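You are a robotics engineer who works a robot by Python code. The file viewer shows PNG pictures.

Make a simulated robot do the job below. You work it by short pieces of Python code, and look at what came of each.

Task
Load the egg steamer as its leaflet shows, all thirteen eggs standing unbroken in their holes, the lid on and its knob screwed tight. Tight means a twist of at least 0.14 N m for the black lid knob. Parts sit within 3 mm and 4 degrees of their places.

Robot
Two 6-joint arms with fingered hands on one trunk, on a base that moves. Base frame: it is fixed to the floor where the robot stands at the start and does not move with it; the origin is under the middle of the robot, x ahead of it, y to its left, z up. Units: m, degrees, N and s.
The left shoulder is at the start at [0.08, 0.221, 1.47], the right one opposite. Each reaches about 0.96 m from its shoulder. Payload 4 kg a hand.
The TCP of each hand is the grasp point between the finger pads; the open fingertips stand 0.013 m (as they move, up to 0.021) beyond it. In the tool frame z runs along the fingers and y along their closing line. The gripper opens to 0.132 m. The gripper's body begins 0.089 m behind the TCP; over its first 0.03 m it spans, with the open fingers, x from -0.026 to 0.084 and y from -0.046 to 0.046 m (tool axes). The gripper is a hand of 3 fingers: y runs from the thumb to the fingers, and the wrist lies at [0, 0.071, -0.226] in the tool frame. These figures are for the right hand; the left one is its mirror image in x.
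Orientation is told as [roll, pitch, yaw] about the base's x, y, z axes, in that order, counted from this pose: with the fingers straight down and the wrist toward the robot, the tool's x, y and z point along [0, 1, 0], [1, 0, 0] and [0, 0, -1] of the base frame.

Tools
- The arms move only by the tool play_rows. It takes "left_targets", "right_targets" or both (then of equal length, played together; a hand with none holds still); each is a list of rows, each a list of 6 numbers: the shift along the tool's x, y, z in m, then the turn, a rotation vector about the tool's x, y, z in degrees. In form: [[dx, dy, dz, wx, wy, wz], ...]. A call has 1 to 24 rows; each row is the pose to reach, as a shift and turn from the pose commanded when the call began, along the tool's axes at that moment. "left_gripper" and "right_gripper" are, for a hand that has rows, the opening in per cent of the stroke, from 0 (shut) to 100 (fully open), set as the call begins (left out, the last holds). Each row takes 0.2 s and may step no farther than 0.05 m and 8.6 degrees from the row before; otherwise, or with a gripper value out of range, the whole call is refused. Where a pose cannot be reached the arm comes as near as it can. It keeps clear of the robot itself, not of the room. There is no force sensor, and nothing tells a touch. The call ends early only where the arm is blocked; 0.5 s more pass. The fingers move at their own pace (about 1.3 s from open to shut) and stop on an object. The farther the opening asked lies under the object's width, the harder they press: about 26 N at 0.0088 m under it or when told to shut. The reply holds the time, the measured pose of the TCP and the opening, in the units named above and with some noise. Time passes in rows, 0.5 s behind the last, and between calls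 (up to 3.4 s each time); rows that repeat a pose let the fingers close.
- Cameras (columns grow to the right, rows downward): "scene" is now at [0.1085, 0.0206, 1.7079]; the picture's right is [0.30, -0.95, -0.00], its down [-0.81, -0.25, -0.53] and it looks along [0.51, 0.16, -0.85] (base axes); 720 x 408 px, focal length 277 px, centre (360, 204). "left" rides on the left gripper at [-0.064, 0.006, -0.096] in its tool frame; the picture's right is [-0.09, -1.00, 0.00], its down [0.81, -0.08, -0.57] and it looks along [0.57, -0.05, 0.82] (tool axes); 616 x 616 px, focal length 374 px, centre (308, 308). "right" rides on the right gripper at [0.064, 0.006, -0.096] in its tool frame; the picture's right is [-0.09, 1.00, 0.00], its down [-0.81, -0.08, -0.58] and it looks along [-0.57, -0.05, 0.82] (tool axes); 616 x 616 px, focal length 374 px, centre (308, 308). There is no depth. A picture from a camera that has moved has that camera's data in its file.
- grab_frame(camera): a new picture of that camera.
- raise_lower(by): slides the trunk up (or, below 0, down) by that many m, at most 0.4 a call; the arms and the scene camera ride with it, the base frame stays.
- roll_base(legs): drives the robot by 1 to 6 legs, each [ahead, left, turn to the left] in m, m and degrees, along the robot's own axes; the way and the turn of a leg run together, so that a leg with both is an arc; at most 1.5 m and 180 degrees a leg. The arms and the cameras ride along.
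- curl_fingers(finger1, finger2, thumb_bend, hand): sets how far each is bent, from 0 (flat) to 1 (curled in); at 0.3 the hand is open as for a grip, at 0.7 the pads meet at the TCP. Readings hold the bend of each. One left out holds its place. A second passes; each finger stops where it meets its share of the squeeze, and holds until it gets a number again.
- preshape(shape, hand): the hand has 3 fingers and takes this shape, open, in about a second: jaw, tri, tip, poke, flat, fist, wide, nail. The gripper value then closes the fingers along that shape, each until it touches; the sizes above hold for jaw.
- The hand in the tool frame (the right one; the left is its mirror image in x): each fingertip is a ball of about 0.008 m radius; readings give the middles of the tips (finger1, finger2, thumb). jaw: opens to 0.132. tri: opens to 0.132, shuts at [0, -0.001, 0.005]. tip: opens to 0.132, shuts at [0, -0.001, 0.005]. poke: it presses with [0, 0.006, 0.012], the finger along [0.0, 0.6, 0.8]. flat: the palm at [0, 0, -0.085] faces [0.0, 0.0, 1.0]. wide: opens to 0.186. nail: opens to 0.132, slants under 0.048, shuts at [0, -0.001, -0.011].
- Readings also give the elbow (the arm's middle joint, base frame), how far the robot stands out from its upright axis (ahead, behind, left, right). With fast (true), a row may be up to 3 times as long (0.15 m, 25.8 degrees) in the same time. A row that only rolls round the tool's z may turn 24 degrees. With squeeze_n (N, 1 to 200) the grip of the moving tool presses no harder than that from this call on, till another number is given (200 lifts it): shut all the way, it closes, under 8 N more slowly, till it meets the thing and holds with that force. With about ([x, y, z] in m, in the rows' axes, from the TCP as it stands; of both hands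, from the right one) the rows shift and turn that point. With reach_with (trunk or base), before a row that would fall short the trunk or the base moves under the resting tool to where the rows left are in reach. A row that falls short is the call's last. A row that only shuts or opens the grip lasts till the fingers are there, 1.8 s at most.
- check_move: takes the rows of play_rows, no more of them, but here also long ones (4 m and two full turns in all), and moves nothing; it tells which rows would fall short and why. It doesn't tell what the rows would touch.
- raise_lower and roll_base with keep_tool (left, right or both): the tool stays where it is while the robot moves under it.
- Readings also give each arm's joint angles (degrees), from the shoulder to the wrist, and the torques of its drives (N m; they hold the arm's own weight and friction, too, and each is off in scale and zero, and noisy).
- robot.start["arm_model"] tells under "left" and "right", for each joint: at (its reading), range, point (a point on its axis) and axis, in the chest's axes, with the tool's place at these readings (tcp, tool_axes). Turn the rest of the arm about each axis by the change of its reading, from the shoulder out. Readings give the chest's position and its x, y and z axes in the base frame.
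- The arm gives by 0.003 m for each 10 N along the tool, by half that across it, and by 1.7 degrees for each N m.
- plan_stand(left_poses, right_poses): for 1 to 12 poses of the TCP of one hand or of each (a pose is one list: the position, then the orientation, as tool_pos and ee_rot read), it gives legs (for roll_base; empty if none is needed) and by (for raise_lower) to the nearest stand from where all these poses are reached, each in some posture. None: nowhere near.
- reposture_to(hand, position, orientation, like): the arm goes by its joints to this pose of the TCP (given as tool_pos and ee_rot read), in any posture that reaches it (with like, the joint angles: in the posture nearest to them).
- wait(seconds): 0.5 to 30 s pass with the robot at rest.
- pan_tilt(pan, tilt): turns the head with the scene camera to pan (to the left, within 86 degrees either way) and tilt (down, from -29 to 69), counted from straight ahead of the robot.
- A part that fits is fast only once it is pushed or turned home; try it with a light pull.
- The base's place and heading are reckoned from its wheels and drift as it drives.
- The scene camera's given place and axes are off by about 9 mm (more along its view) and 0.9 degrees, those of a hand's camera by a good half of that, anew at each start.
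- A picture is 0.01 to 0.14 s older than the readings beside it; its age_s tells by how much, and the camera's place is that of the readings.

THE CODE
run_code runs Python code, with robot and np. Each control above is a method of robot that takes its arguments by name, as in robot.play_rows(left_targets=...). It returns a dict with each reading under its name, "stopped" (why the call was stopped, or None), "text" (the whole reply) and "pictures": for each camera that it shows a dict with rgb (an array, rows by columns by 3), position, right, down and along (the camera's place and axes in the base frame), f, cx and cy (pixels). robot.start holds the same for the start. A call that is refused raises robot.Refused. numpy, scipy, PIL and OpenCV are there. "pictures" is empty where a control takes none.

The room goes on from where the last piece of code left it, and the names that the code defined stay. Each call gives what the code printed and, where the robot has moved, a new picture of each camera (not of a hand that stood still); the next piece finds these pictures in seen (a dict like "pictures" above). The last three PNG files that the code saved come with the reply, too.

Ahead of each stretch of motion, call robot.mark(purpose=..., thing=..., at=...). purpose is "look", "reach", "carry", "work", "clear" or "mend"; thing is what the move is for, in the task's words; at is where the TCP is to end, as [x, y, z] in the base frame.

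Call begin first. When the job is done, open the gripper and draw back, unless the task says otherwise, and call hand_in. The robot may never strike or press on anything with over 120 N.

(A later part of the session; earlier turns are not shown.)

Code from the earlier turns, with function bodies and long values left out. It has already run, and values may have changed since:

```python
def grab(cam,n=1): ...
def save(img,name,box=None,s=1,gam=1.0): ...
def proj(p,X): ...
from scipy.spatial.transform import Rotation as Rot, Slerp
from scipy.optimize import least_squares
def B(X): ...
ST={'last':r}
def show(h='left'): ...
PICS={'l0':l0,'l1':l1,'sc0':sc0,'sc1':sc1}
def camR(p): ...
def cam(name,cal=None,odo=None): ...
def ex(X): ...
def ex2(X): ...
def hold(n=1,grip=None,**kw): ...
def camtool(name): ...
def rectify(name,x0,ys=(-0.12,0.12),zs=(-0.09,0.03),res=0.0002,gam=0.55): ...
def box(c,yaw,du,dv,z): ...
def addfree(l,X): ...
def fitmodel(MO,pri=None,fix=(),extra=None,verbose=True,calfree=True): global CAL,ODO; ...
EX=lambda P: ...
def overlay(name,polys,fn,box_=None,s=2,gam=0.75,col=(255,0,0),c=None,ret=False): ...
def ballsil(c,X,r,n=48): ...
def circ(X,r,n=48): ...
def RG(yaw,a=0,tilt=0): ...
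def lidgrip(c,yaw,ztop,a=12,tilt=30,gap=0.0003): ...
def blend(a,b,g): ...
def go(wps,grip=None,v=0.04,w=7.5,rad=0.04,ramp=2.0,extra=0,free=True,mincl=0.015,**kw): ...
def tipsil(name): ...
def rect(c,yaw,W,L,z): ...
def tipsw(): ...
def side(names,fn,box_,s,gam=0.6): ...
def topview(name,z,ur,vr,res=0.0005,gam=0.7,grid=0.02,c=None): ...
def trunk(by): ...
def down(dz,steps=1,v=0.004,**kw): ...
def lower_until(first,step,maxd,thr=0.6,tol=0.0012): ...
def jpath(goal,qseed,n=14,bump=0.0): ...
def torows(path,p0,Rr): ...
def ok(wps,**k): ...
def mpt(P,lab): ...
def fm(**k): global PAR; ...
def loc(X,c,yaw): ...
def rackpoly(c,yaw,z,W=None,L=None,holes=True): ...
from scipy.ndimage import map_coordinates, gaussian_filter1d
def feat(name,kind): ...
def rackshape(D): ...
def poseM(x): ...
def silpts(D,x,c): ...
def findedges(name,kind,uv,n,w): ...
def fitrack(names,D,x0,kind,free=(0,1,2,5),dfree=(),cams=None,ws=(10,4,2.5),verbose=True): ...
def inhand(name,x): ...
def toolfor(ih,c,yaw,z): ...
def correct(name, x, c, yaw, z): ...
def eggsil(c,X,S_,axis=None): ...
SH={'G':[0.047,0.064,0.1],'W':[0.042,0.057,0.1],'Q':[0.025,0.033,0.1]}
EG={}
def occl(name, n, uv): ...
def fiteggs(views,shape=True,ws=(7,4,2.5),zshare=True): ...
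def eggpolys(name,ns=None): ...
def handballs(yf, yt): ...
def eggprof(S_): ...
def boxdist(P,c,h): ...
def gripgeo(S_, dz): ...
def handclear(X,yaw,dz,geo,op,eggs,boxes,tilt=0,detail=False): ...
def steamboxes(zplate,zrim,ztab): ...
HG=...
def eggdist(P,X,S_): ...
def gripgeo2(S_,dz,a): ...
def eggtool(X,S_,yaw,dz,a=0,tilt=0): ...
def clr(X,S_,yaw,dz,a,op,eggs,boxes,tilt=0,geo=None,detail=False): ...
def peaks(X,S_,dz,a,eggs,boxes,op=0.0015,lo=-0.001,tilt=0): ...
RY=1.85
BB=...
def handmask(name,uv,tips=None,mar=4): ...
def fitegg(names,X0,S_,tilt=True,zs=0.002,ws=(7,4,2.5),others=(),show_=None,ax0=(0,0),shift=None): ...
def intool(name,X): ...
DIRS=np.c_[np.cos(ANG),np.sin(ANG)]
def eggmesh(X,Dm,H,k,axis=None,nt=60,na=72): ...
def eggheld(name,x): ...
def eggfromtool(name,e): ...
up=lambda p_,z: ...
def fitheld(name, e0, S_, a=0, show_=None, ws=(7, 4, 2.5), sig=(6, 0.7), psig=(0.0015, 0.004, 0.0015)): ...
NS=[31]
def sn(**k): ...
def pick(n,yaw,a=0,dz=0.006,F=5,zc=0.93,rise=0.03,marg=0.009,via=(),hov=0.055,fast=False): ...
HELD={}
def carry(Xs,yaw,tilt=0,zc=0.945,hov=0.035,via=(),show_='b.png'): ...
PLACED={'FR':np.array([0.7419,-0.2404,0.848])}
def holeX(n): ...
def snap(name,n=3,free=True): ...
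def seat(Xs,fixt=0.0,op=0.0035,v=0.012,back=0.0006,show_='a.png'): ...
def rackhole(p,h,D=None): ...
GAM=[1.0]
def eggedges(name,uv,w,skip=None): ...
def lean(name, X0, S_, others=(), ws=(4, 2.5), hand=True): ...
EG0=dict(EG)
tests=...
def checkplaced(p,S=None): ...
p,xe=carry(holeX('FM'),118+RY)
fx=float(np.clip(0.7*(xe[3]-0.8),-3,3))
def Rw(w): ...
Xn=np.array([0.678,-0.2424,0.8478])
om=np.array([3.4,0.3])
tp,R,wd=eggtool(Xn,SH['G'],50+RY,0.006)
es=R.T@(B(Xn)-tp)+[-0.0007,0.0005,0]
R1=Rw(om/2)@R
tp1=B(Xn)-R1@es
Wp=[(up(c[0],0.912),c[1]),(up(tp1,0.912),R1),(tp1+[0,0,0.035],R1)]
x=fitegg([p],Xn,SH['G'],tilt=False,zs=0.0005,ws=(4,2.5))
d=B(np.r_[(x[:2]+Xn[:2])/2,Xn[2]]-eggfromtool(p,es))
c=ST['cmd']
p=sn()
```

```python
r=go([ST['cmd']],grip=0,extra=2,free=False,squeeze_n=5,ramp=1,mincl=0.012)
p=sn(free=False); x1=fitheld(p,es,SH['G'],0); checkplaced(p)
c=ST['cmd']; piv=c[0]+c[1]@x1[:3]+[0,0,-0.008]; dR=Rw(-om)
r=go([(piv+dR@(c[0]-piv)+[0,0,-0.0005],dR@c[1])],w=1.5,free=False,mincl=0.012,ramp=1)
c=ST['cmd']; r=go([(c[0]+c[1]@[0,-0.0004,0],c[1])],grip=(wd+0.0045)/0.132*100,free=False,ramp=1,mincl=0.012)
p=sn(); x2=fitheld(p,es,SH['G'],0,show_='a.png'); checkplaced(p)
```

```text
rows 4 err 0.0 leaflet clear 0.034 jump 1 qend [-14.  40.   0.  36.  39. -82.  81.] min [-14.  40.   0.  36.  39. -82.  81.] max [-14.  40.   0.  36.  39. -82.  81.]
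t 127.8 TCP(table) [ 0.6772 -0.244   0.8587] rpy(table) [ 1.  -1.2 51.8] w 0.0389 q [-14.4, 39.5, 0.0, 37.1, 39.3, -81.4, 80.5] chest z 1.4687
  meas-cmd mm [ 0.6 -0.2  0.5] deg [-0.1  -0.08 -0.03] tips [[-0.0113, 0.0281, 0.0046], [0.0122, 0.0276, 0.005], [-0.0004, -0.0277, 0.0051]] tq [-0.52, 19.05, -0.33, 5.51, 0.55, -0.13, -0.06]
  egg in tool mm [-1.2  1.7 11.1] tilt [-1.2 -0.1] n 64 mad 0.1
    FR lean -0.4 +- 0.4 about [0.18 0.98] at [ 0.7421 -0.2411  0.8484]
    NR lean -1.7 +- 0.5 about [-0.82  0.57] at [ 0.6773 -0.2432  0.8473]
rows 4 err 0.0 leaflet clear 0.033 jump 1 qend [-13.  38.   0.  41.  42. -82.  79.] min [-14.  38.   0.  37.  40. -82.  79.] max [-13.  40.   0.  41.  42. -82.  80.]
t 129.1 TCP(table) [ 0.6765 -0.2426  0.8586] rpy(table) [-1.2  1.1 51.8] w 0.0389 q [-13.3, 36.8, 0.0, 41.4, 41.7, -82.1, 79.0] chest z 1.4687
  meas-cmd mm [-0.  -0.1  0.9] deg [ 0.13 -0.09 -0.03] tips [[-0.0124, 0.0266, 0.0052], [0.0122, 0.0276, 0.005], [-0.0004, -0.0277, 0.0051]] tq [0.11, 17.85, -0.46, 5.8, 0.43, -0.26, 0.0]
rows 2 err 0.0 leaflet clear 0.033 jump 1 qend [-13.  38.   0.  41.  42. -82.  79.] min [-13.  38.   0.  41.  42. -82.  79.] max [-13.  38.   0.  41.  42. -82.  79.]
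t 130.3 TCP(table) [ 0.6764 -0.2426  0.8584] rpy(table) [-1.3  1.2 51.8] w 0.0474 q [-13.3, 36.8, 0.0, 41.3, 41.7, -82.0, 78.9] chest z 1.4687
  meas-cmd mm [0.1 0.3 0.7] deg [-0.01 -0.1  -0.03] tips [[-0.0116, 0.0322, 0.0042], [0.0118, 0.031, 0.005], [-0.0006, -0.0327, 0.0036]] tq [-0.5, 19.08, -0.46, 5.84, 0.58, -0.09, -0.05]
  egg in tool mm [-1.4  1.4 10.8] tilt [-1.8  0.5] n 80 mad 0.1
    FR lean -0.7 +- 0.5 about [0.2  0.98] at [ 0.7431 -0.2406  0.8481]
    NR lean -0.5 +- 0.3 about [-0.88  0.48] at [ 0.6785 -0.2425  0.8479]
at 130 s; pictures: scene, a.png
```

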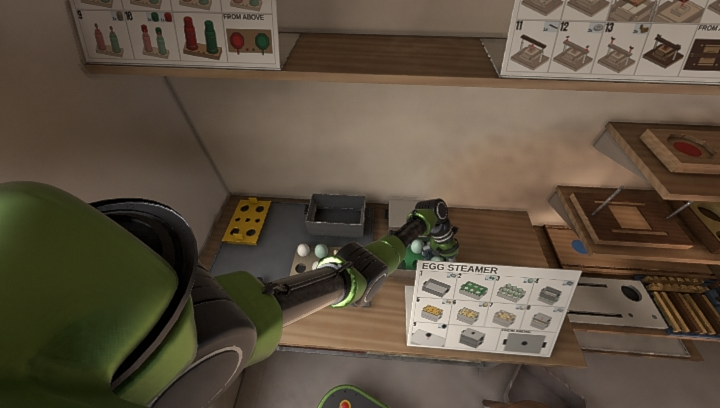

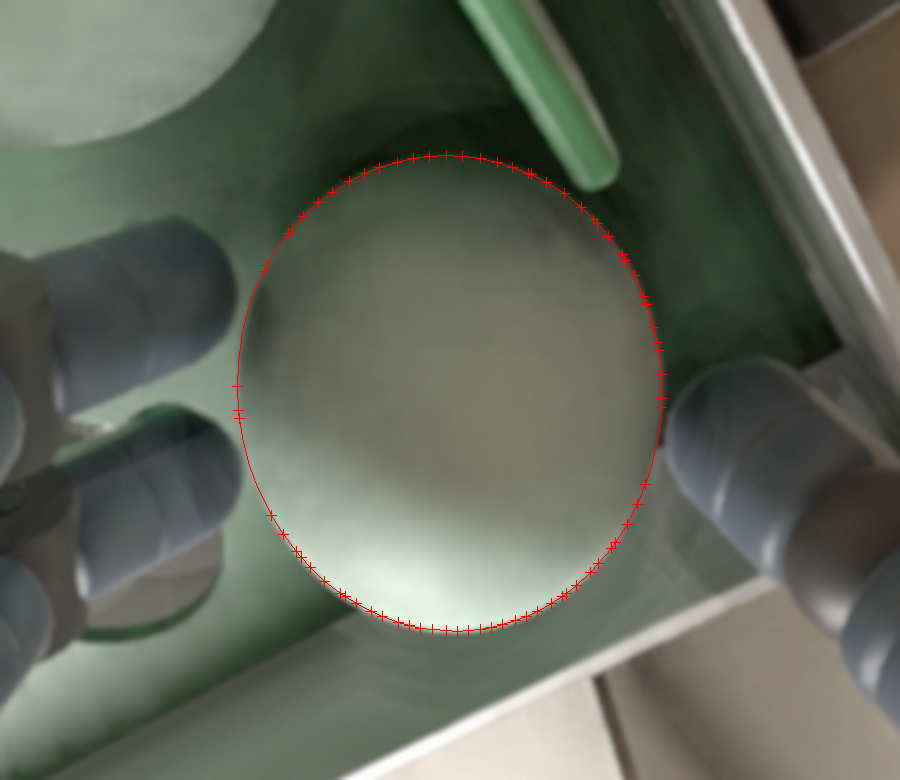

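```python
def cycle(n,pyaw,h,yaw,a=0,op=0.0045,**k):
    pick(n,pyaw,a=a,**k)
    p,xe=carry(holeX(h),yaw+RY); checkplaced(p)
    fx=float(np.clip(0.7*(xe[3]-0.6),-3,3)); print('fix',round(fx,1))
    PLACED[h]=seat(rackhole(p,h),fixt=fx,op=op); checkplaced('l%d'%NS[0])
cycle('G3',142,'NM',58)
```

```text
rows 17 err 0.0 leaflet clear 0.035 jump 12 qend [ 20.  -7.   0. 112.  23. -71. 143.] min [-13.  -7.   0.  43.  23. -92.  80.] max [ 20.  37.   0. 114.  42. -71. 144.]
t 135.1 TCP(table) [0.6268 0.0995 0.908 ] rpy(table) [ -0.2  -0.1 141.9] w 0.0477 q [19.7, -7.7, 0.0, 111.1, 23.6, -70.7, 142.7] chest z 1.4695
  meas-cmd mm [ 0.4 -0.5 -0.3] deg [ 0.22 -0.04 -0.1 ] tips [[-0.0116, 0.0322, 0.0042], [0.0118, 0.031, 0.005], [-0.0006, -0.0327, 0.0036]] tq [-0.79, 6.6, -0.53, 6.51, 0.37, 0.36, -0.05]
  egg [0.6262 0.1009 0.8419] tilt [0. 0.] sd [0.  0.1 0.1] [0. 0.] n 94 mad 0.13
rows 5 err 0.0 leaflet clear 0.203 jump 3 qend [ 19.  -8.   0. 102.  25. -63. 140.] min [ 19.  -8.   0. 102.  23. -70. 140.] max [ 19.  -7.   0. 111.  25. -63. 143.]
t 136.6 TCP(table) [0.6263 0.101  0.8539] rpy(table) [ -0.3  -0.1 141.9] w 0.0522 q [19.7, -8.1, 0.0, 102.4, 25.2, -62.5, 138.6] chest z 1.4695
  meas-cmd mm [-0.8  1.9  0.5] deg [ 0.3  -0.11 -0.1 ] tips [[-0.0118, 0.0338, 0.0047], [0.0121, 0.0345, 0.0044], [0.0002, -0.0353, 0.0042]] tq [-0.53, 5.58, -0.55, 6.62, 0.46, 0.44, -0.06]
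  egg in tool mm [-0.2  0.9 12.2] tilt [-0.2 -0.2] n 87 mad 0.17
rows 4 err 0.0 leaflet clear 0.209 jump 1 qend [ 19.  -8.   0. 102.  25. -63. 140.] min [ 19.  -8.   0. 102.  25. -63. 140.] max [ 19.  -8.   0. 102.  25. -63. 140.]
t 137.9 TCP(table) [0.6281 0.0991 0.8538] rpy(table) [ -0.2  -0.1 141.9] w 0.0388 q [19.4, -7.9, 0.0, 102.2, 25.0, -62.3, 138.9] chest z 1.4695
  meas-cmd mm [1.  0.2 0.2] deg [ 0.14 -0.02 -0.08] tips [[-0.0125, 0.0277, 0.0048], [0.0119, 0.0276, 0.0057], [0.0002, -0.0267, 0.0038]] tq [-1.73, 6.81, -0.28, 6.31, 0.54, 0.41, 0.12]
  egg in tool mm [-1.3  2.7 11.2] tilt [-0.  -0.2] n 64 mad 0.16
  width 0.0388 expected 0.0401
rows 17 err 0.0 leaflet clear 0.048 jump 8 qend [ -9.  27.   0.  65.  40. -91.  91.] min [ -9.  -8.   0.  65.  23. -96.  91.] max [ 19.  27.   0. 115.  40. -64. 144.]
t 141.9 TCP(table) [ 0.6726 -0.1827  0.8933] rpy(table) [ 0.2  0.2 59.8] w 0.0388 q [-8.8, 26.0, 0.0, 65.5, 40.2, -90.8, 91.4] chest z 1.4684
  meas-cmd mm [-0.4 -0.5  0.9] deg [-0.07  0.27 -0.05] tips [[-0.0125, 0.0277, 0.0048], [0.0123, 0.0271, 0.0054], [0.0002, -0.0267, 0.0038]] tq [-1.23, 16.8, -0.03, 6.51, 0.64, 0.08, -0.07]
  egg in tool mm [-1.   2.5 12.1] tilt [1.3 0.1] n 61 mad 0.1
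  tilt since pick [1.5 0.3] width 0.0388
    NR lean -0.9 +- 0.4 about [-0.85 -0.52] at [ 0.6782 -0.242   0.8475]
    FM lean -0.8 +- 0.8 about [0.11 0.99] at [ 0.7408 -0.1778  0.8469]
fix 0.5
rack [  0.7088  -0.1786   0.8285   0.       0.     -88.15  ] {} n 36 mad 0.33
  to seat mm [  1.8   0.9 -34.6]
rows 5 err 0.0 leaflet clear 0.052 jump 2 qend [ -9.  28.   0.  58.  40. -86.  88.] min [ -9.  27.   0.  58.  40. -91.  88.] max [ -9.  28.   0.  65.  40. -86.  91.]
t 143.2 TCP(table) [ 0.6735 -0.1814  0.8588] rpy(table) [ 0.1 -0.3 59.8] w 0.0389 q [-8.9, 27.0, 0.0, 58.3, 39.9, -85.9, 87.4] chest z 1.4684
  meas-cmd mm [-1.2  0.1  0.8] deg [-0.1   0.11 -0.04] tips [[-0.0125, 0.0277, 0.0048], [0.0123, 0.0271, 0.0054], [0.0002, -0.0267, 0.0038]] tq [-1.78, 16.72, -0.52, 6.15, 0.62, 0.13, -0.14]
rows 2 err 0.0 leaflet clear 0.052 jump 1 qend [ -9.  28.   0.  58.  40. -86.  88.] min [ -9.  28.   0.  58.  40. -86.  88.] max [ -9.  28.   0.  58.  40. -86.  88.]
t 144.6 TCP(table) [ 0.6739 -0.1811  0.8584] rpy(table) [-0.1 -0.3 59.9] w 0.0477 q [-8.8, 27.0, 0.0, 58.3, 39.9, -85.9, 87.2] chest z 1.4684
  meas-cmd mm [-0.5  1.   0.4] deg [-0.2  -0.06  0.06] tips [[-0.0115, 0.0316, 0.0053], [0.0119, 0.0324, 0.0054], [-0.0002, -0.0332, 0.0042]] tq [-0.59, 16.95, -0.55, 6.44, 0.55, -0.05, -0.03]
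  egg in tool mm [-0.6  2.3 11.7] tilt [ 1.  -0.5] n 79 mad 0.09
  stands at [ 0.676  -0.1801  0.8469] aim [ 0.6766 -0.1796  0.8462] lean 0.5
    NR lean -0.7 +- 0.2 about [-0.86 -0.51] at [ 0.6778 -0.2426  0.8475]
    FM lean -1.0 +- 0.6 about [0.08 1.  ] at [ 0.7404 -0.1784  0.8469]
    NM lean 0.8 +- 0.3 about [-0.91  0.41] at [ 0.6761 -0.1801  0.8471]
at 145 s; pictures: scene, left, b.png, a.png
```

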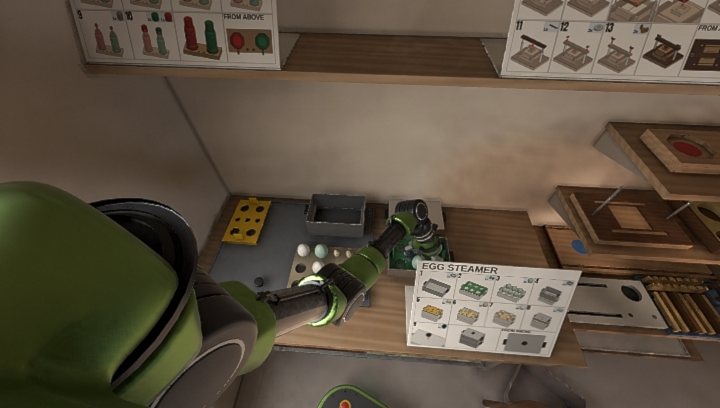

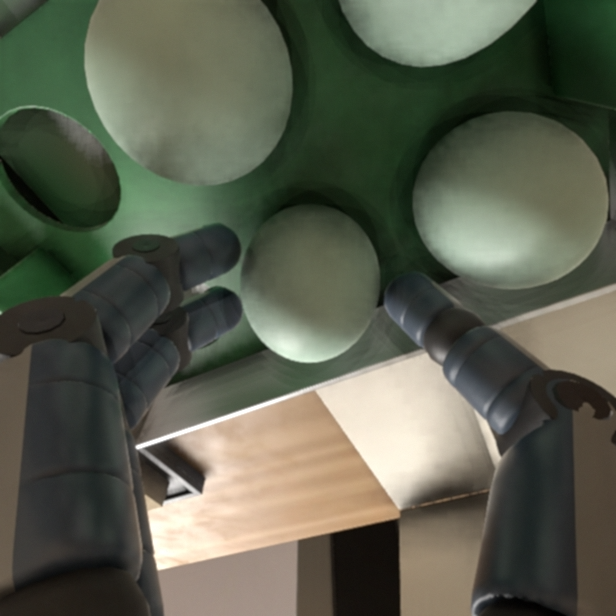

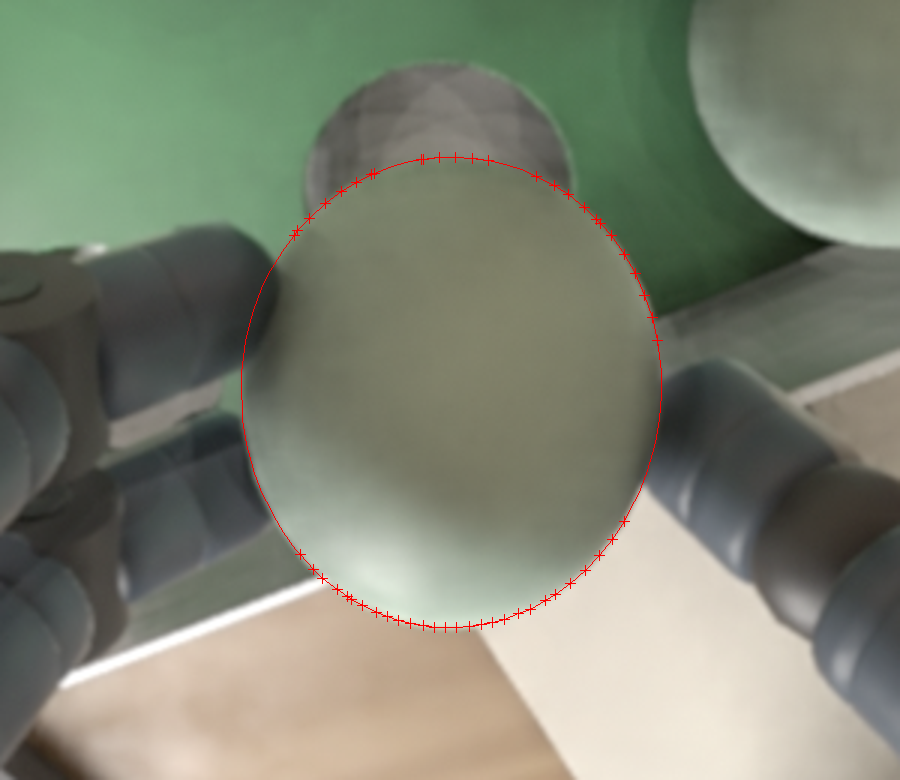

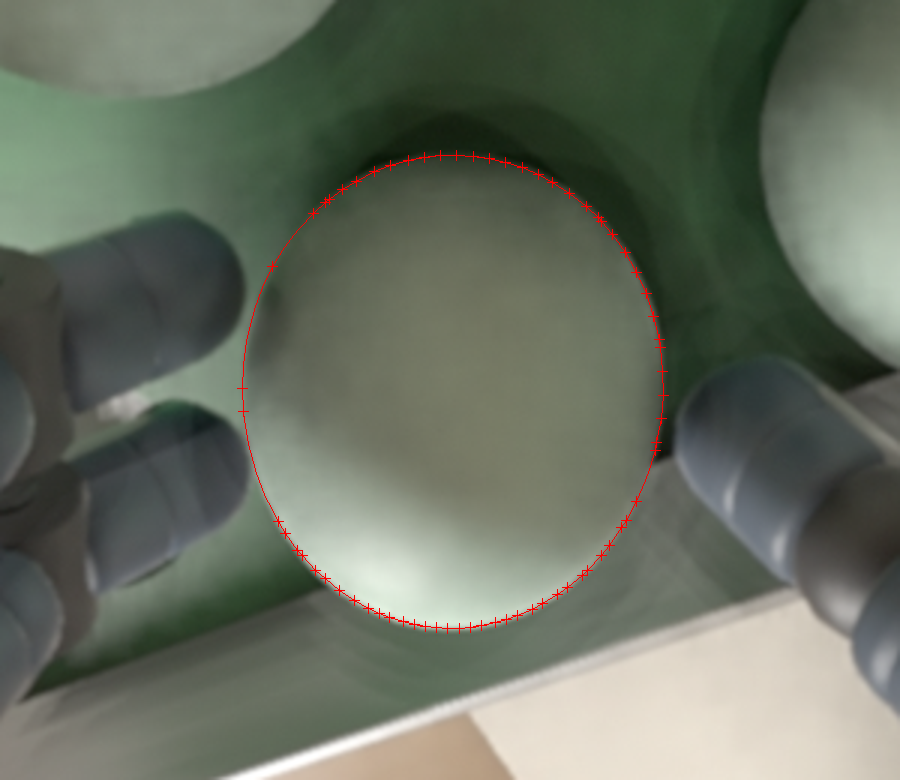

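```python
HGs={k:np.r_[v[:2],0.8475] for k,v in HG.items()}; BX=steamboxes(0.8285,0.8562,0.8585)
for h,pres,rng in (('NL',['NM','FM'],range(100,140,3)),('FL',['NM','FM','NL'],range(42,75,3))):
    for a in (-10,-14,-18):
        for dz in (0.005,0.007):
            geo=gripgeo2(SH['G'],dz,a); res=[]
            for y in rng:
                d=clr(HGs[h],SH['G'],y,dz,a,0.002,[(HGs[o],SH['G']) for o in pres],BX,0,geo,True)*1000
                res.append((min(d[:len(pres)].min()-1,d[len(pres):].min()),y,d[:len(pres)].min().round(1),d[len(pres):].min().round(1)))
            print(h,a,dz,[float(v) for v in max(res)[1:]])
left={k:v for k,v in EG.items()}
for n in ('G4','G2'):
    X_=left.pop(n); oth=[(e,SH[k[0]]) for k,e in left.items() if np.linalg.norm(e-X_)<0.1]
    geo=gripgeo2(SH['G'],0.006,-14); print(n,[(int(y),round(float(clr(X_,SH['G'],y,0.006,-14,0.0045,oth,BB,0,geo))*1000)) for y in range(45,171,10)])
```

```text
NL -10 0.005 [124.0, 4.7, 1.3]
NL -10 0.007 [121.0, 3.2, 2.6]
NL -14 0.005 [124.0, 3.9, 2.1]
NL -14 0.007 [124.0, 4.3, 3.2]
NL -18 0.005 [124.0, 3.2, 3.3]
NL -18 0.007 [127.0, 3.9, 3.9]
FL -10 0.005 [57.0, 4.1, 1.4]
FL -10 0.007 [57.0, 4.5, 2.4]
FL -14 0.005 [57.0, 3.2, 2.4]
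FL -14 0.007 [54.0, 5.7, 2.7]
FL -18 0.005 [54.0, 3.3, 2.8]
FL -18 0.007 [54.0, 4.4, 4.1]
G4 [(45, 7), (55, 7), (65, 7), (75, 7), (85, 7), (95, 7), (105, 7), (115, 7), (125, 7), (135, 7), (145, 6), (155, 4), (165, 0)]
G2 [(45, 7), (55, 7), (65, 5), (75, -1), (85, -6), (95, -6), (105, -2), (115, 5), (125, 7), (135, 7), (145, 6), (155, 4), (165, 4)]
at 145 s; pictures: none, as the robot has not moved
```

```python
pick('G4',115,a=-14)
p,xe=carry(holeX('NL'),124+RY); checkplaced(p); Xs=rackhole(p,'NL')
```

```text
rows 12 err 0.0 leaflet clear 0.047 jump 9 qend [  5.   3.   0. 102.  19. -87. 134.] min [ -9.   3.   0.  60.  19. -95.  89.] max [  5.  27.   0. 104.  40. -87. 134.]
t 147.5 TCP(table) [0.6303 0.0308 0.9082] rpy(table) [  0.3 -13.9 114.9] w 0.0481 q [5.7, 2.9, 0.0, 101.5, 19.7, -86.7, 133.1] chest z 1.469
  meas-cmd mm [ 1.3 -0.7  0.6] deg [-0.21  0.22 -0.03] tips [[-0.0115, 0.0316, 0.0053], [0.0119, 0.0324, 0.0054], [-0.0002, -0.0332, 0.0042]] tq [-1.21, 9.06, -0.37, 6.38, 0.19, 0.22, -0.07]
  egg [0.6287 0.0355 0.8423] tilt [ 0. -0.] sd [0.1 0.  0.1] [0. 0.] n 92 mad 0.12
rows 5 err 0.0 leaflet clear 0.12 jump 3 qend [  5.   3.   0.  93.  20. -79. 131.] min [  5.   3.   0.  93.  19. -87. 131.] max [  5.   3.   0. 101.  20. -79. 133.]
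t 149.1 TCP(table) [0.6289 0.031  0.8527] rpy(table) [ -0.1 -13.9 115. ] w 0.0531 q [5.5, 2.1, 0.0, 93.3, 19.8, -77.9, 130.1] chest z 1.469
  meas-cmd mm [-0.2 -0.9 -0. ] deg [-0.05 -0.13 -0.02] tips [[-0.0119, 0.0353, 0.0052], [0.0119, 0.034, 0.0047], [-0.0004, -0.0342, 0.0043]] tq [-0.64, 9.84, -0.3, 6.47, 0.32, 0.21, -0.07]
  egg in tool mm [-1.   1.9 11.6] tilt [ 0.1 -1.2] n 85 mad 0.09
rows 4 err 0.0 leaflet clear 0.125 jump 1 qend [  5.   3.   0.  93.  20. -79. 131.] min [  5.   3.   0.  93.  20. -79. 131.] max [  5.   3.   0.  93.  20. -79. 131.]
t 150.7 TCP(table) [0.6288 0.0315 0.8531] rpy(table) [ -0.2 -13.9 115. ] w 0.0415 q [5.6, 2.0, 0.0, 93.4, 19.8, -77.9, 130.0] chest z 1.469
  meas-cmd mm [-0.2 -0.8  0.4] deg [ 0.   -0.19 -0.04] tips [[-0.012, 0.0285, 0.0057], [0.0123, 0.0285, 0.0048], [0.0001, -0.029, 0.0046]] tq [-0.44, 8.74, -0.44, 6.7, 0.16, 0.09, -0.07]
  egg in tool mm [-1.   1.6 11.2] tilt [-0.4 -0.9] n 64 mad 0.08
  width 0.0415 expected 0.0409
rows 10 err 0.0 leaflet clear 0.056 jump 7 qend [-10.  19.   0.  78.  10. -73. 157.] min [-10.   3.   0.  78.  10. -91. 131.] max [  5.  20.   0. 104.  19. -73. 158.]
t 153.5 TCP(table) [ 0.6755 -0.1223  0.8913] rpy(table) [  0.1 -14.  125.9] w 0.0415 q [-10.2, 18.8, 0.0, 77.9, 10.0, -72.5, 157.1] chest z 1.4697
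  meas-cmd mm [ 0.3 -0.1 -0.3] deg [-0.06  0.08  0.07] tips [[-0.012, 0.0285, 0.0057], [0.0122, 0.0269, 0.0046], [0.0001, -0.029, 0.0046]] tq [-0.93, 14.47, -0.26, 7.23, 0.16, 0.25, 0.02]
  egg in tool mm [-1.3  1.5 11.3] tilt [-1.3 -0.1] n 66 mad 0.09
  tilt since pick [-1.4  1.1] width 0.0415
    NM lean 0.5 +- 0.9 about [-0.59 -0.81] at [ 0.6751 -0.1793  0.8472]
rack [  0.708   -0.1783   0.8285   0.       0.     -88.15  ] {} n 61 mad 0.63
at 153 s; pictures: scene, left, b.png
```

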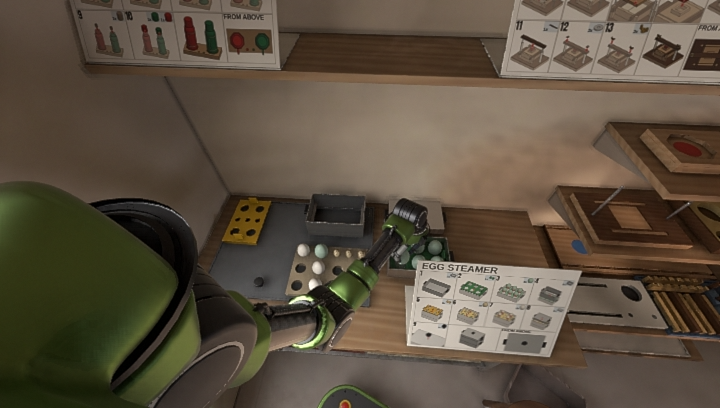

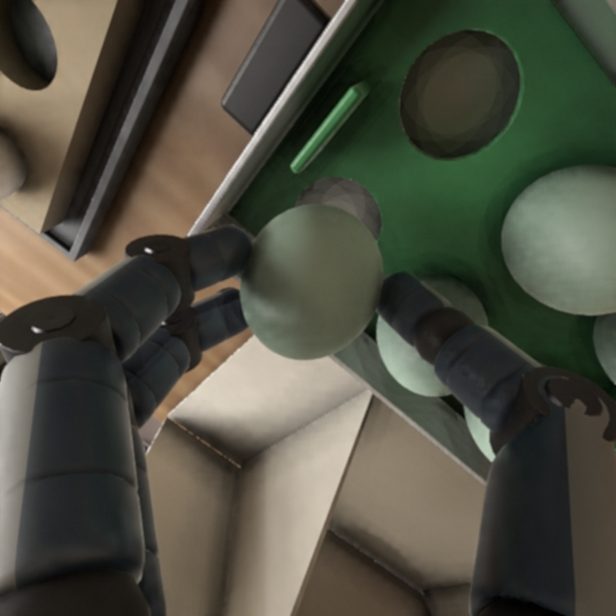

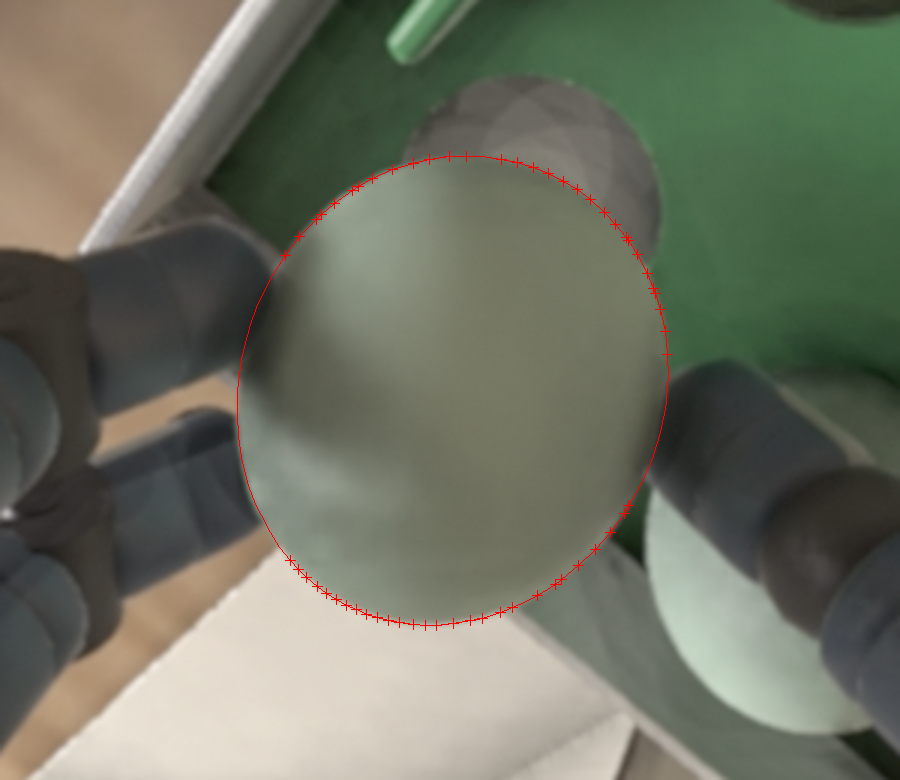

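```python
PLACED['NL']=seat(Xs,fixt=-1.0,op=0.004,back=0.0); checkplaced('l%d'%NS[0])
pick('G2',128,a=-14)
p,xe=carry(holeX('FL'),56+RY); checkplaced(p)
```

```text
to seat mm [ -0.1   1.3 -34.6]
rows 5 err 0.0 leaflet clear 0.044 jump 2 qend [-10.  19.   0.  73.  11. -67. 156.] min [-10.  19.   0.  73.  10. -72. 156.] max [-10.  19.   0.  78.  11. -67. 157.]
t 155.1 TCP(table) [ 0.6753 -0.1201  0.8576] rpy(table) [ -0.1 -12.8 125.9] w 0.0415 q [-9.9, 18.0, 0.0, 73.5, 11.0, -66.2, 155.5] chest z 1.4697
  meas-cmd mm [0.2 0.8 0.5] deg [-0.09 -0.22  0.01] tips [[-0.012, 0.0285, 0.0057], [0.0122, 0.0269, 0.0046], [0.0001, -0.029, 0.0046]] tq [0.07, 13.14, -0.56, 6.58, -0.04, 0.06, -0.11]
rows 2 err 0.0 leaflet clear 0.044 jump 1 qend [-10.  19.   0.  73.  11. -67. 156.] min [-10.  19.   0.  73.  11. -67. 156.] max [-10.  19.   0.  73.  11. -67. 156.]
t 156.4 TCP(table) [ 0.6743 -0.1196  0.8566] rpy(table) [  0.  -12.8 125.9] w 0.0474 q [-9.9, 18.0, 0.0, 73.3, 11.0, -66.1, 155.4] chest z 1.4697
  meas-cmd mm [-0.9  1.3 -0.5] deg [-0.15 -0.14  0.03] tips [[-0.0119, 0.0311, 0.0052], [0.0121, 0.0306, 0.0049], [0.0001, -0.033, 0.0037]] tq [-0.76, 14.64, -0.46, 6.59, 0.17, 0.23, -0.04]
  egg in tool mm [-0.5  1.  10.3] tilt [-2.8 -0.1] n 81 mad 0.08
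  stands at [ 0.6731 -0.1175  0.8476] aim [ 0.6738 -0.117   0.8462] lean -1.8
    NL lean -1.8 +- 0.3 about [-0.92 -0.39] at [ 0.673  -0.1175  0.8475]
rows 11 err 0.0 leaflet clear 0.047 jump 7 qend [ 24.  10.   0.  94.  21. -88. 128.] min [-10.  10.   0.  74.  10. -90. 128.] max [ 24.  19.   0.  97.  21. -68. 157.]
t 159.3 TCP(table) [0.6884 0.1664 0.907 ] rpy(table) [  0.1 -13.8 128. ] w 0.0486 q [24.9, 8.8, 0.0, 94.1, 21.2, -87.2, 127.1] chest z 1.4691
  meas-cmd mm [-1.4  0.8 -0.6] deg [-0.22 -0.05  0.02] tips [[-0.0119, 0.0321, 0.0049], [0.0121, 0.0306, 0.0049], [0.0001, -0.033, 0.0037]] tq [-0.56, 11.13, -0.38, 6.86, 0.17, 0.16, -0.03]
  egg [0.6883 0.1687 0.8422] tilt [ 0. -0.] sd [0.1 0.  0.1] [0. 0.] n 93 mad 0.11
rows 5 err 0.0 leaflet clear 0.27 jump 3 qend [ 24.   9.   0.  85.  21. -79. 125.] min [ 24.   9.   0.  85.  21. -87. 125.] max [ 24.  10.   0.  93.  21. -79. 128.]
t 160.7 TCP(table) [0.6918 0.165  0.8539] rpy(table) [  0.1 -13.9 127.9] w 0.0531 q [24.4, 8.9, 0.0, 85.1, 21.4, -78.9, 124.1] chest z 1.4691
  meas-cmd mm [1.1 0.5 1. ] deg [-0.14  0.02 -0.08] tips [[-0.0122, 0.0352, 0.0049], [0.0124, 0.0341, 0.0048], [0.0003, -0.0353, 0.0045]] tq [-0.51, 11.9, -0.45, 6.5, 0.37, 0.17, -0.04]
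  egg in tool mm [-0.5  2.8 12.9] tilt [ 0.4 -1.3] n 82 mad 0.12
rows 4 err 0.0 leaflet clear 0.271 jump 1 qend [ 24.   9.   0.  85.  21. -79. 125.] min [ 24.   9.   0.  85.  21. -79. 125.] max [ 24.   9.   0.  85.  21. -79. 125.]
t 162.5 TCP(table) [0.6894 0.1658 0.8535] rpy(table) [  0.  -13.8 127.9] w 0.0408 q [24.6, 8.8, 0.0, 85.1, 21.5, -78.8, 123.9] chest z 1.4691
  meas-cmd mm [-0.4  0.   0.4] deg [-0.12 -0.13 -0.08] tips [[-0.0115, 0.0276, 0.0044], [0.0124, 0.0281, 0.0054], [-0.0002, -0.0277, 0.0037]] tq [-0.5, 11.4, -0.27, 6.73, 0.23, 0.04, -0.04]
  egg in tool mm [-0.3  2.3 12. ] tilt [ 0.7 -1.3] n 65 mad 0.19
  width 0.0408 expected 0.0409
rows 15 err 0.0 leaflet clear 0.087 jump 7 qend [ -6.  31.   0.  59.  26. -92.  87.] min [  -6.    9.    0.   59.   21. -100.   87.] max [ 24.  31.   0.  98.  26. -81. 128.]
t 166.0 TCP(table) [ 0.7361 -0.119   0.8935] rpy(table) [  0.  -14.1  57.8] w 0.0407 q [-5.9, 30.4, 0.0, 60.3, 25.9, -92.4, 86.2] chest z 1.4689
  meas-cmd mm [1.2 1.3 1.2] deg [ 0.08 -0.05 -0.05] tips [[-0.0115, 0.0276, 0.0044], [0.0124, 0.0281, 0.0054], [-0.0002, -0.0277, 0.0037]] tq [-0.53, 17.69, -0.23, 6.21, 0.43, 0.03, -0.08]
  egg in tool mm [-0.9  2.3 11.4] tilt [-0.2 -0. ] n 62 mad 0.13
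  tilt since pick [-0.6  1.3] width 0.0407
    FM lean -0.2 +- 0.4 about [-0.97 -0.23] at [ 0.7402 -0.1777  0.8477]
    NM lean 1.4 +- 1.1 about [-0.99 -0.12] at [ 0.6759 -0.1794  0.8478]
    NL lean -0.8 +- 1.1 about [-0.91  0.41] at [ 0.6751 -0.1177  0.8477]
at 166 s; pictures: scene, left, a.png, b.png
```

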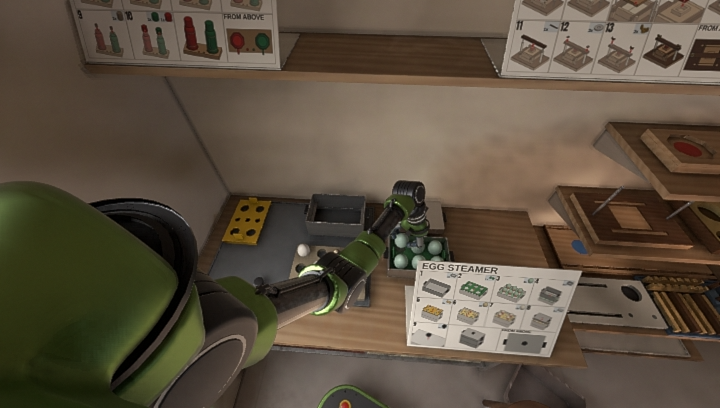

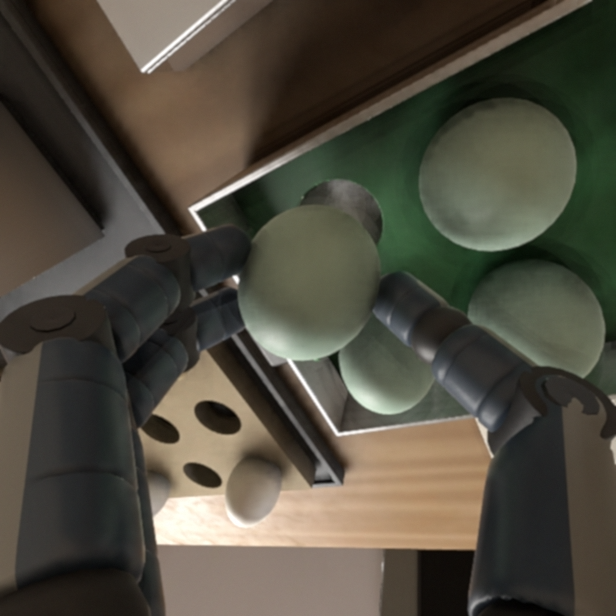

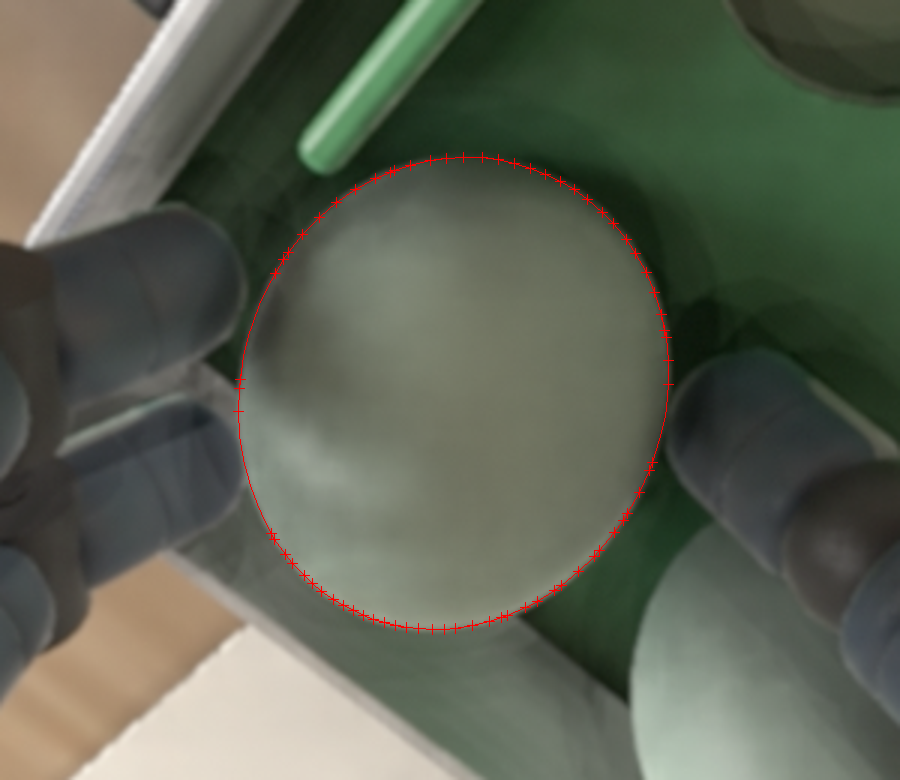

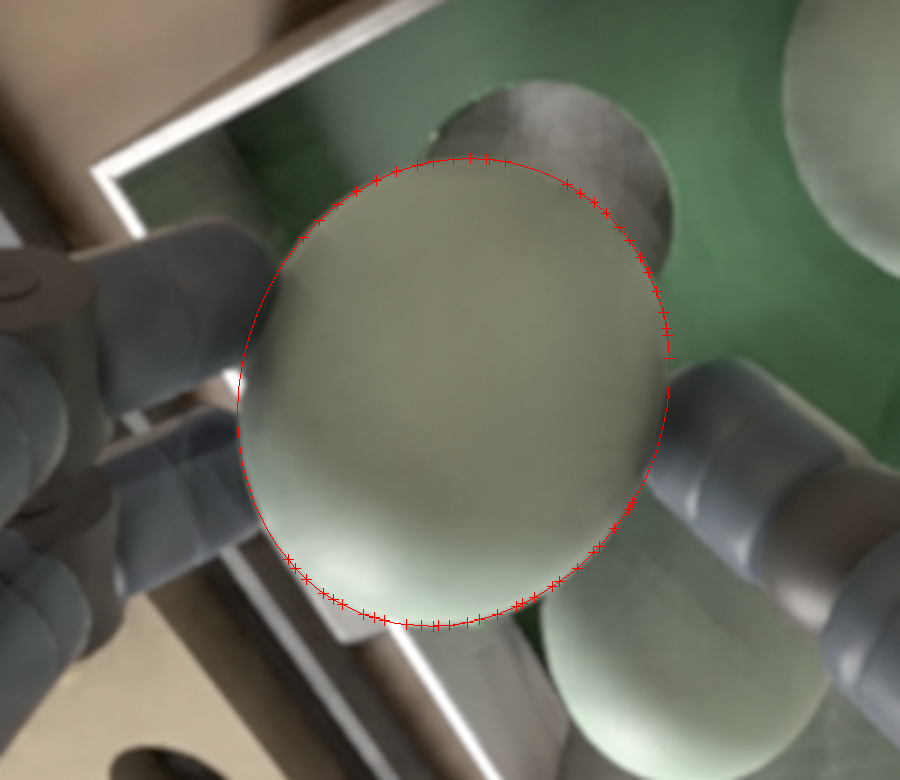

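```python
Xs=rackhole(p,'FL'); print(Xs); Xs[:2]=(Xs[:2]+np.array([0.7382,-0.1153]))/2
PLACED['FL']=seat(Xs,fixt=-0.9,op=0.004,back=0.0); checkplaced('l%d'%NS[0])
save(PICS['l18']['rgb'],'b.png',(320,320,560,600),5,0.6)
```

```text
rack [  0.7072  -0.1789   0.8285   0.       0.     -88.15  ] {} n 33 mad 0.77
[ 0.7373 -0.1155  0.8462]
  to seat mm [ -1.4   0.  -36.4]
rows 6 err 0.0 leaflet clear 0.08 jump 2 qend [ -6.  32.   0.  52.  27. -87.  83.] min [ -6.  31.   0.  52.  26. -92.  83.] max [ -6.  32.   0.  59.  27. -87.  86.]
t 167.6 TCP(table) [ 0.734  -0.1196  0.8584] rpy(table) [ -0.1 -13.2  57.9] w 0.0395 q [-5.6, 31.3, 0.0, 52.8, 26.9, -86.6, 83.0] chest z 1.469
  meas-cmd mm [0.  0.2 2.1] deg [ 0.01 -0.12  0.04] tips [[-0.0121, 0.0293, 0.0053], [0.0124, 0.0281, 0.0054], [0.0, -0.0275, 0.0043]] tq [-1.63, 14.45, -0.53, 3.89, 0.59, -0.34, 0.07]
rows 2 err 0.0 leaflet clear 0.08 jump 1 qend [ -6.  32.   0.  51.  27. -86.  83.] min [ -6.  32.   0.  51.  27. -86.  83.] max [ -6.  32.   0.  51.  27. -86.  83.]
t 168.8 TCP(table) [ 0.7318 -0.1188  0.8548] rpy(table) [ -0.1 -13.1  57.8] w 0.0481 q [-5.6, 31.2, 0.0, 52.6, 27.0, -86.4, 82.9] chest z 1.4689
  meas-cmd mm [-2.2  1.  -1.5] deg [-0.07 -0.07 -0.06] tips [[-0.0121, 0.0319, 0.0053], [0.0118, 0.0309, 0.005], [-0.0005, -0.0332, 0.0041]] tq [-0.6, 18.13, -0.25, 6.0, 0.4, -0.07, -0.07]
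  egg in tool mm [-2.   4.   9.6] tilt [-1.3  0.3] n 76 mad 0.11
  stands at [ 0.7384 -0.1152  0.8475] aim [ 0.7378 -0.1154  0.8462] lean -0.4
    FM lean -0.4 +- 0.3 about [-0.97 -0.26] at [ 0.7405 -0.1776  0.8481]
    NL lean -1.3 +- 0.4 about [-0.92  0.4 ] at [ 0.6741 -0.1174  0.8474]
    FL lean -0.4 +- 0.4 about [-0.67  0.74] at [ 0.7383 -0.1151  0.8473]
at 169 s; pictures: scene, left, a.png, b.png
```

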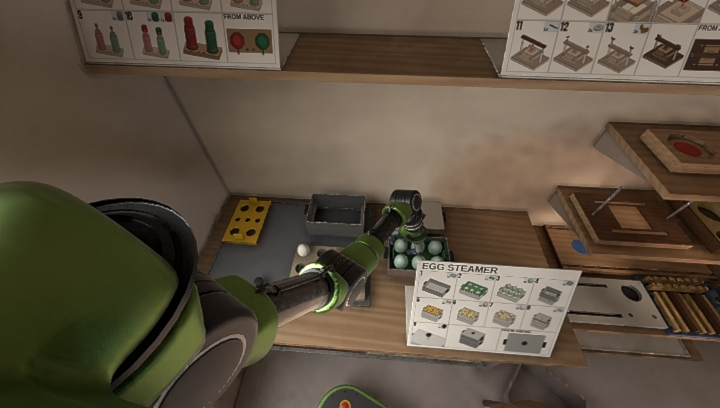

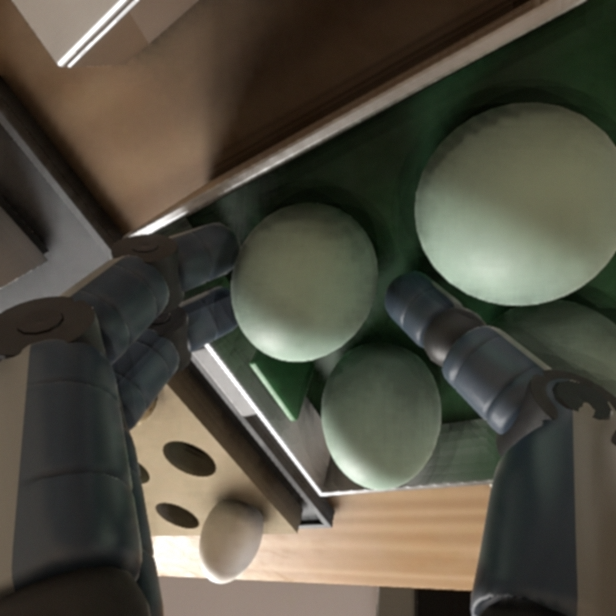

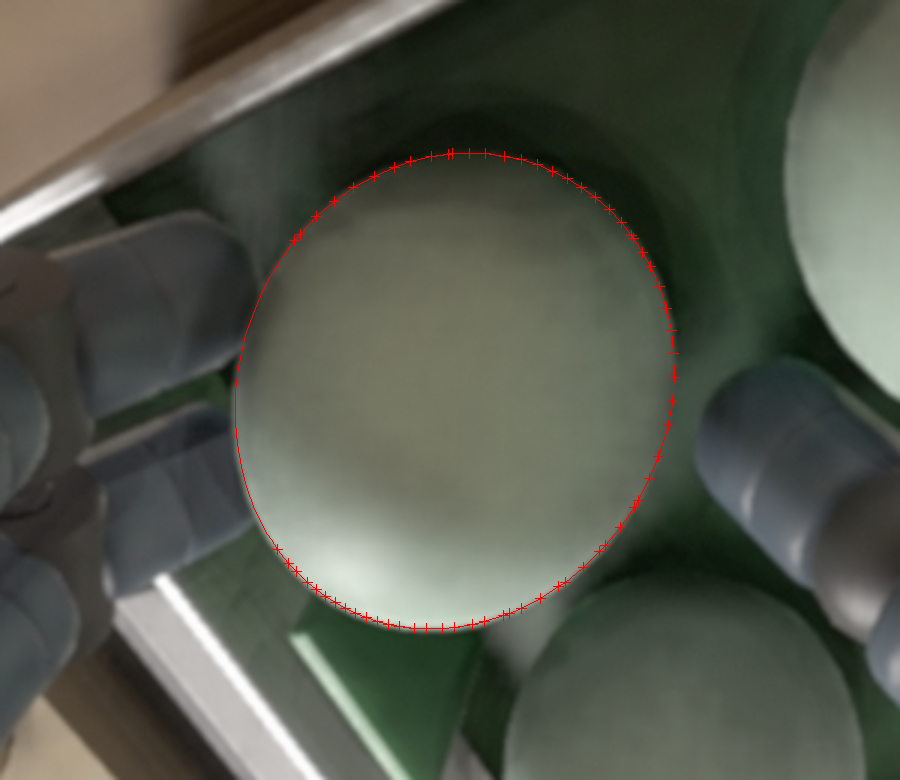

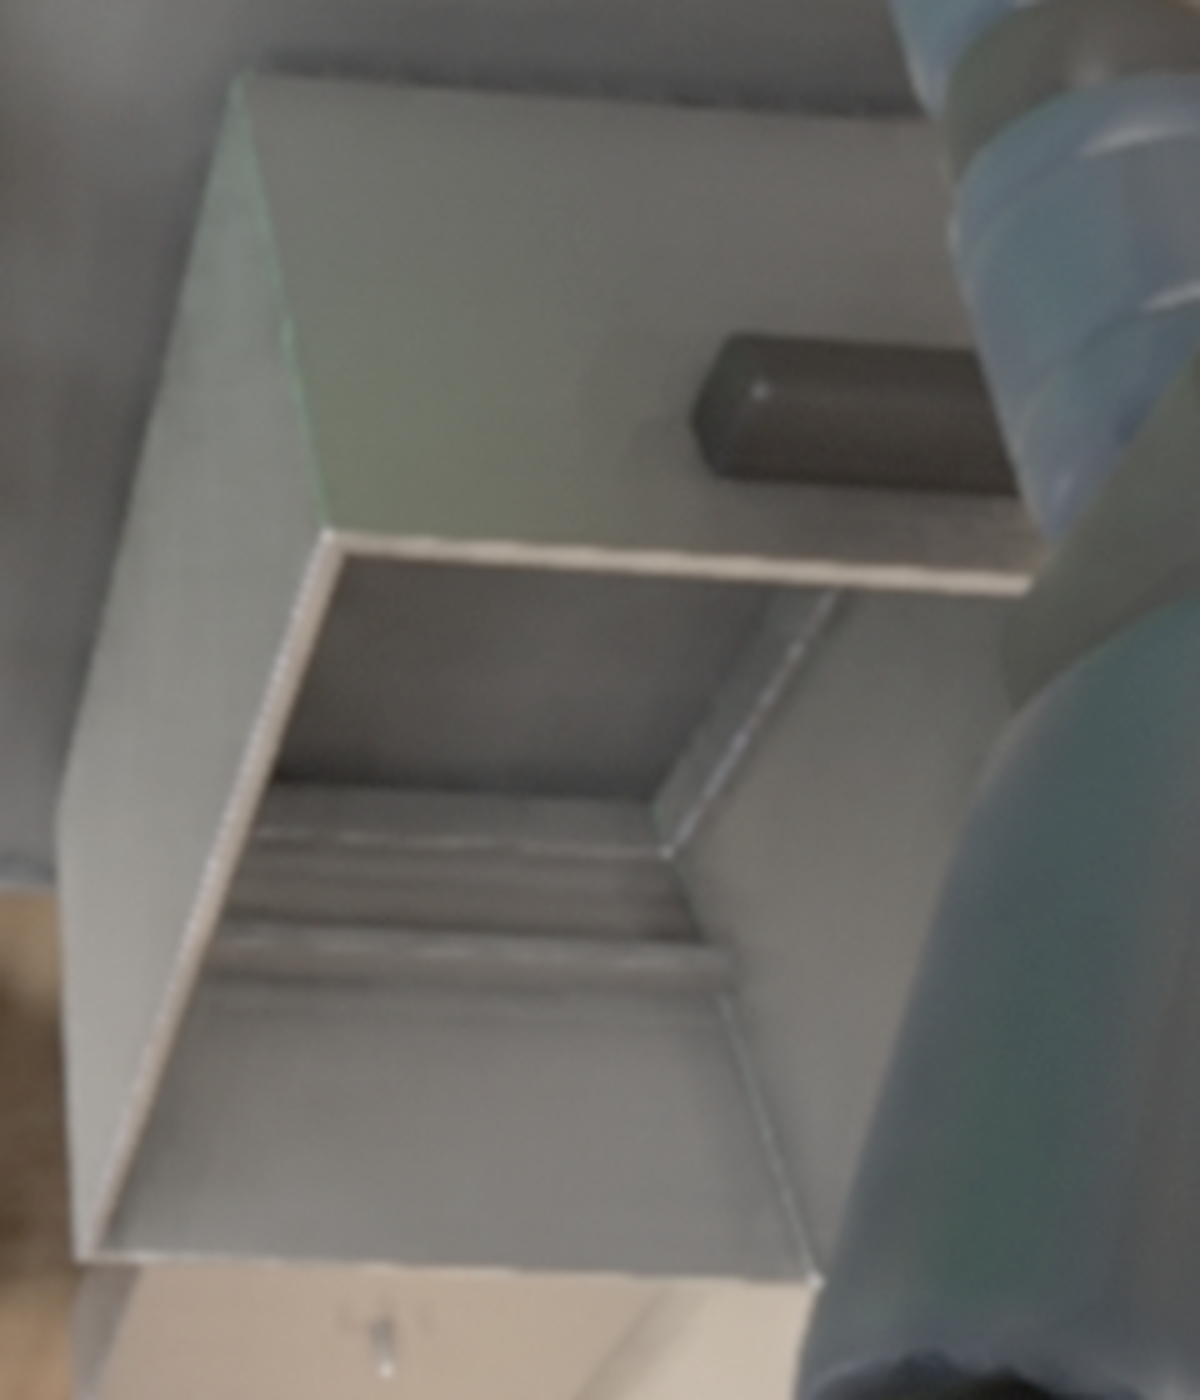

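```python
import inspect
p=grab('scene',4); PICS['scC']=p
save(p['rgb'],'a.png',s=2,gam=0.8)
save(PICS['l61']['rgb'],'b.png',s=1.5,gam=0.8)
```

```text
at 169 s; pictures: a.png, b.png
```

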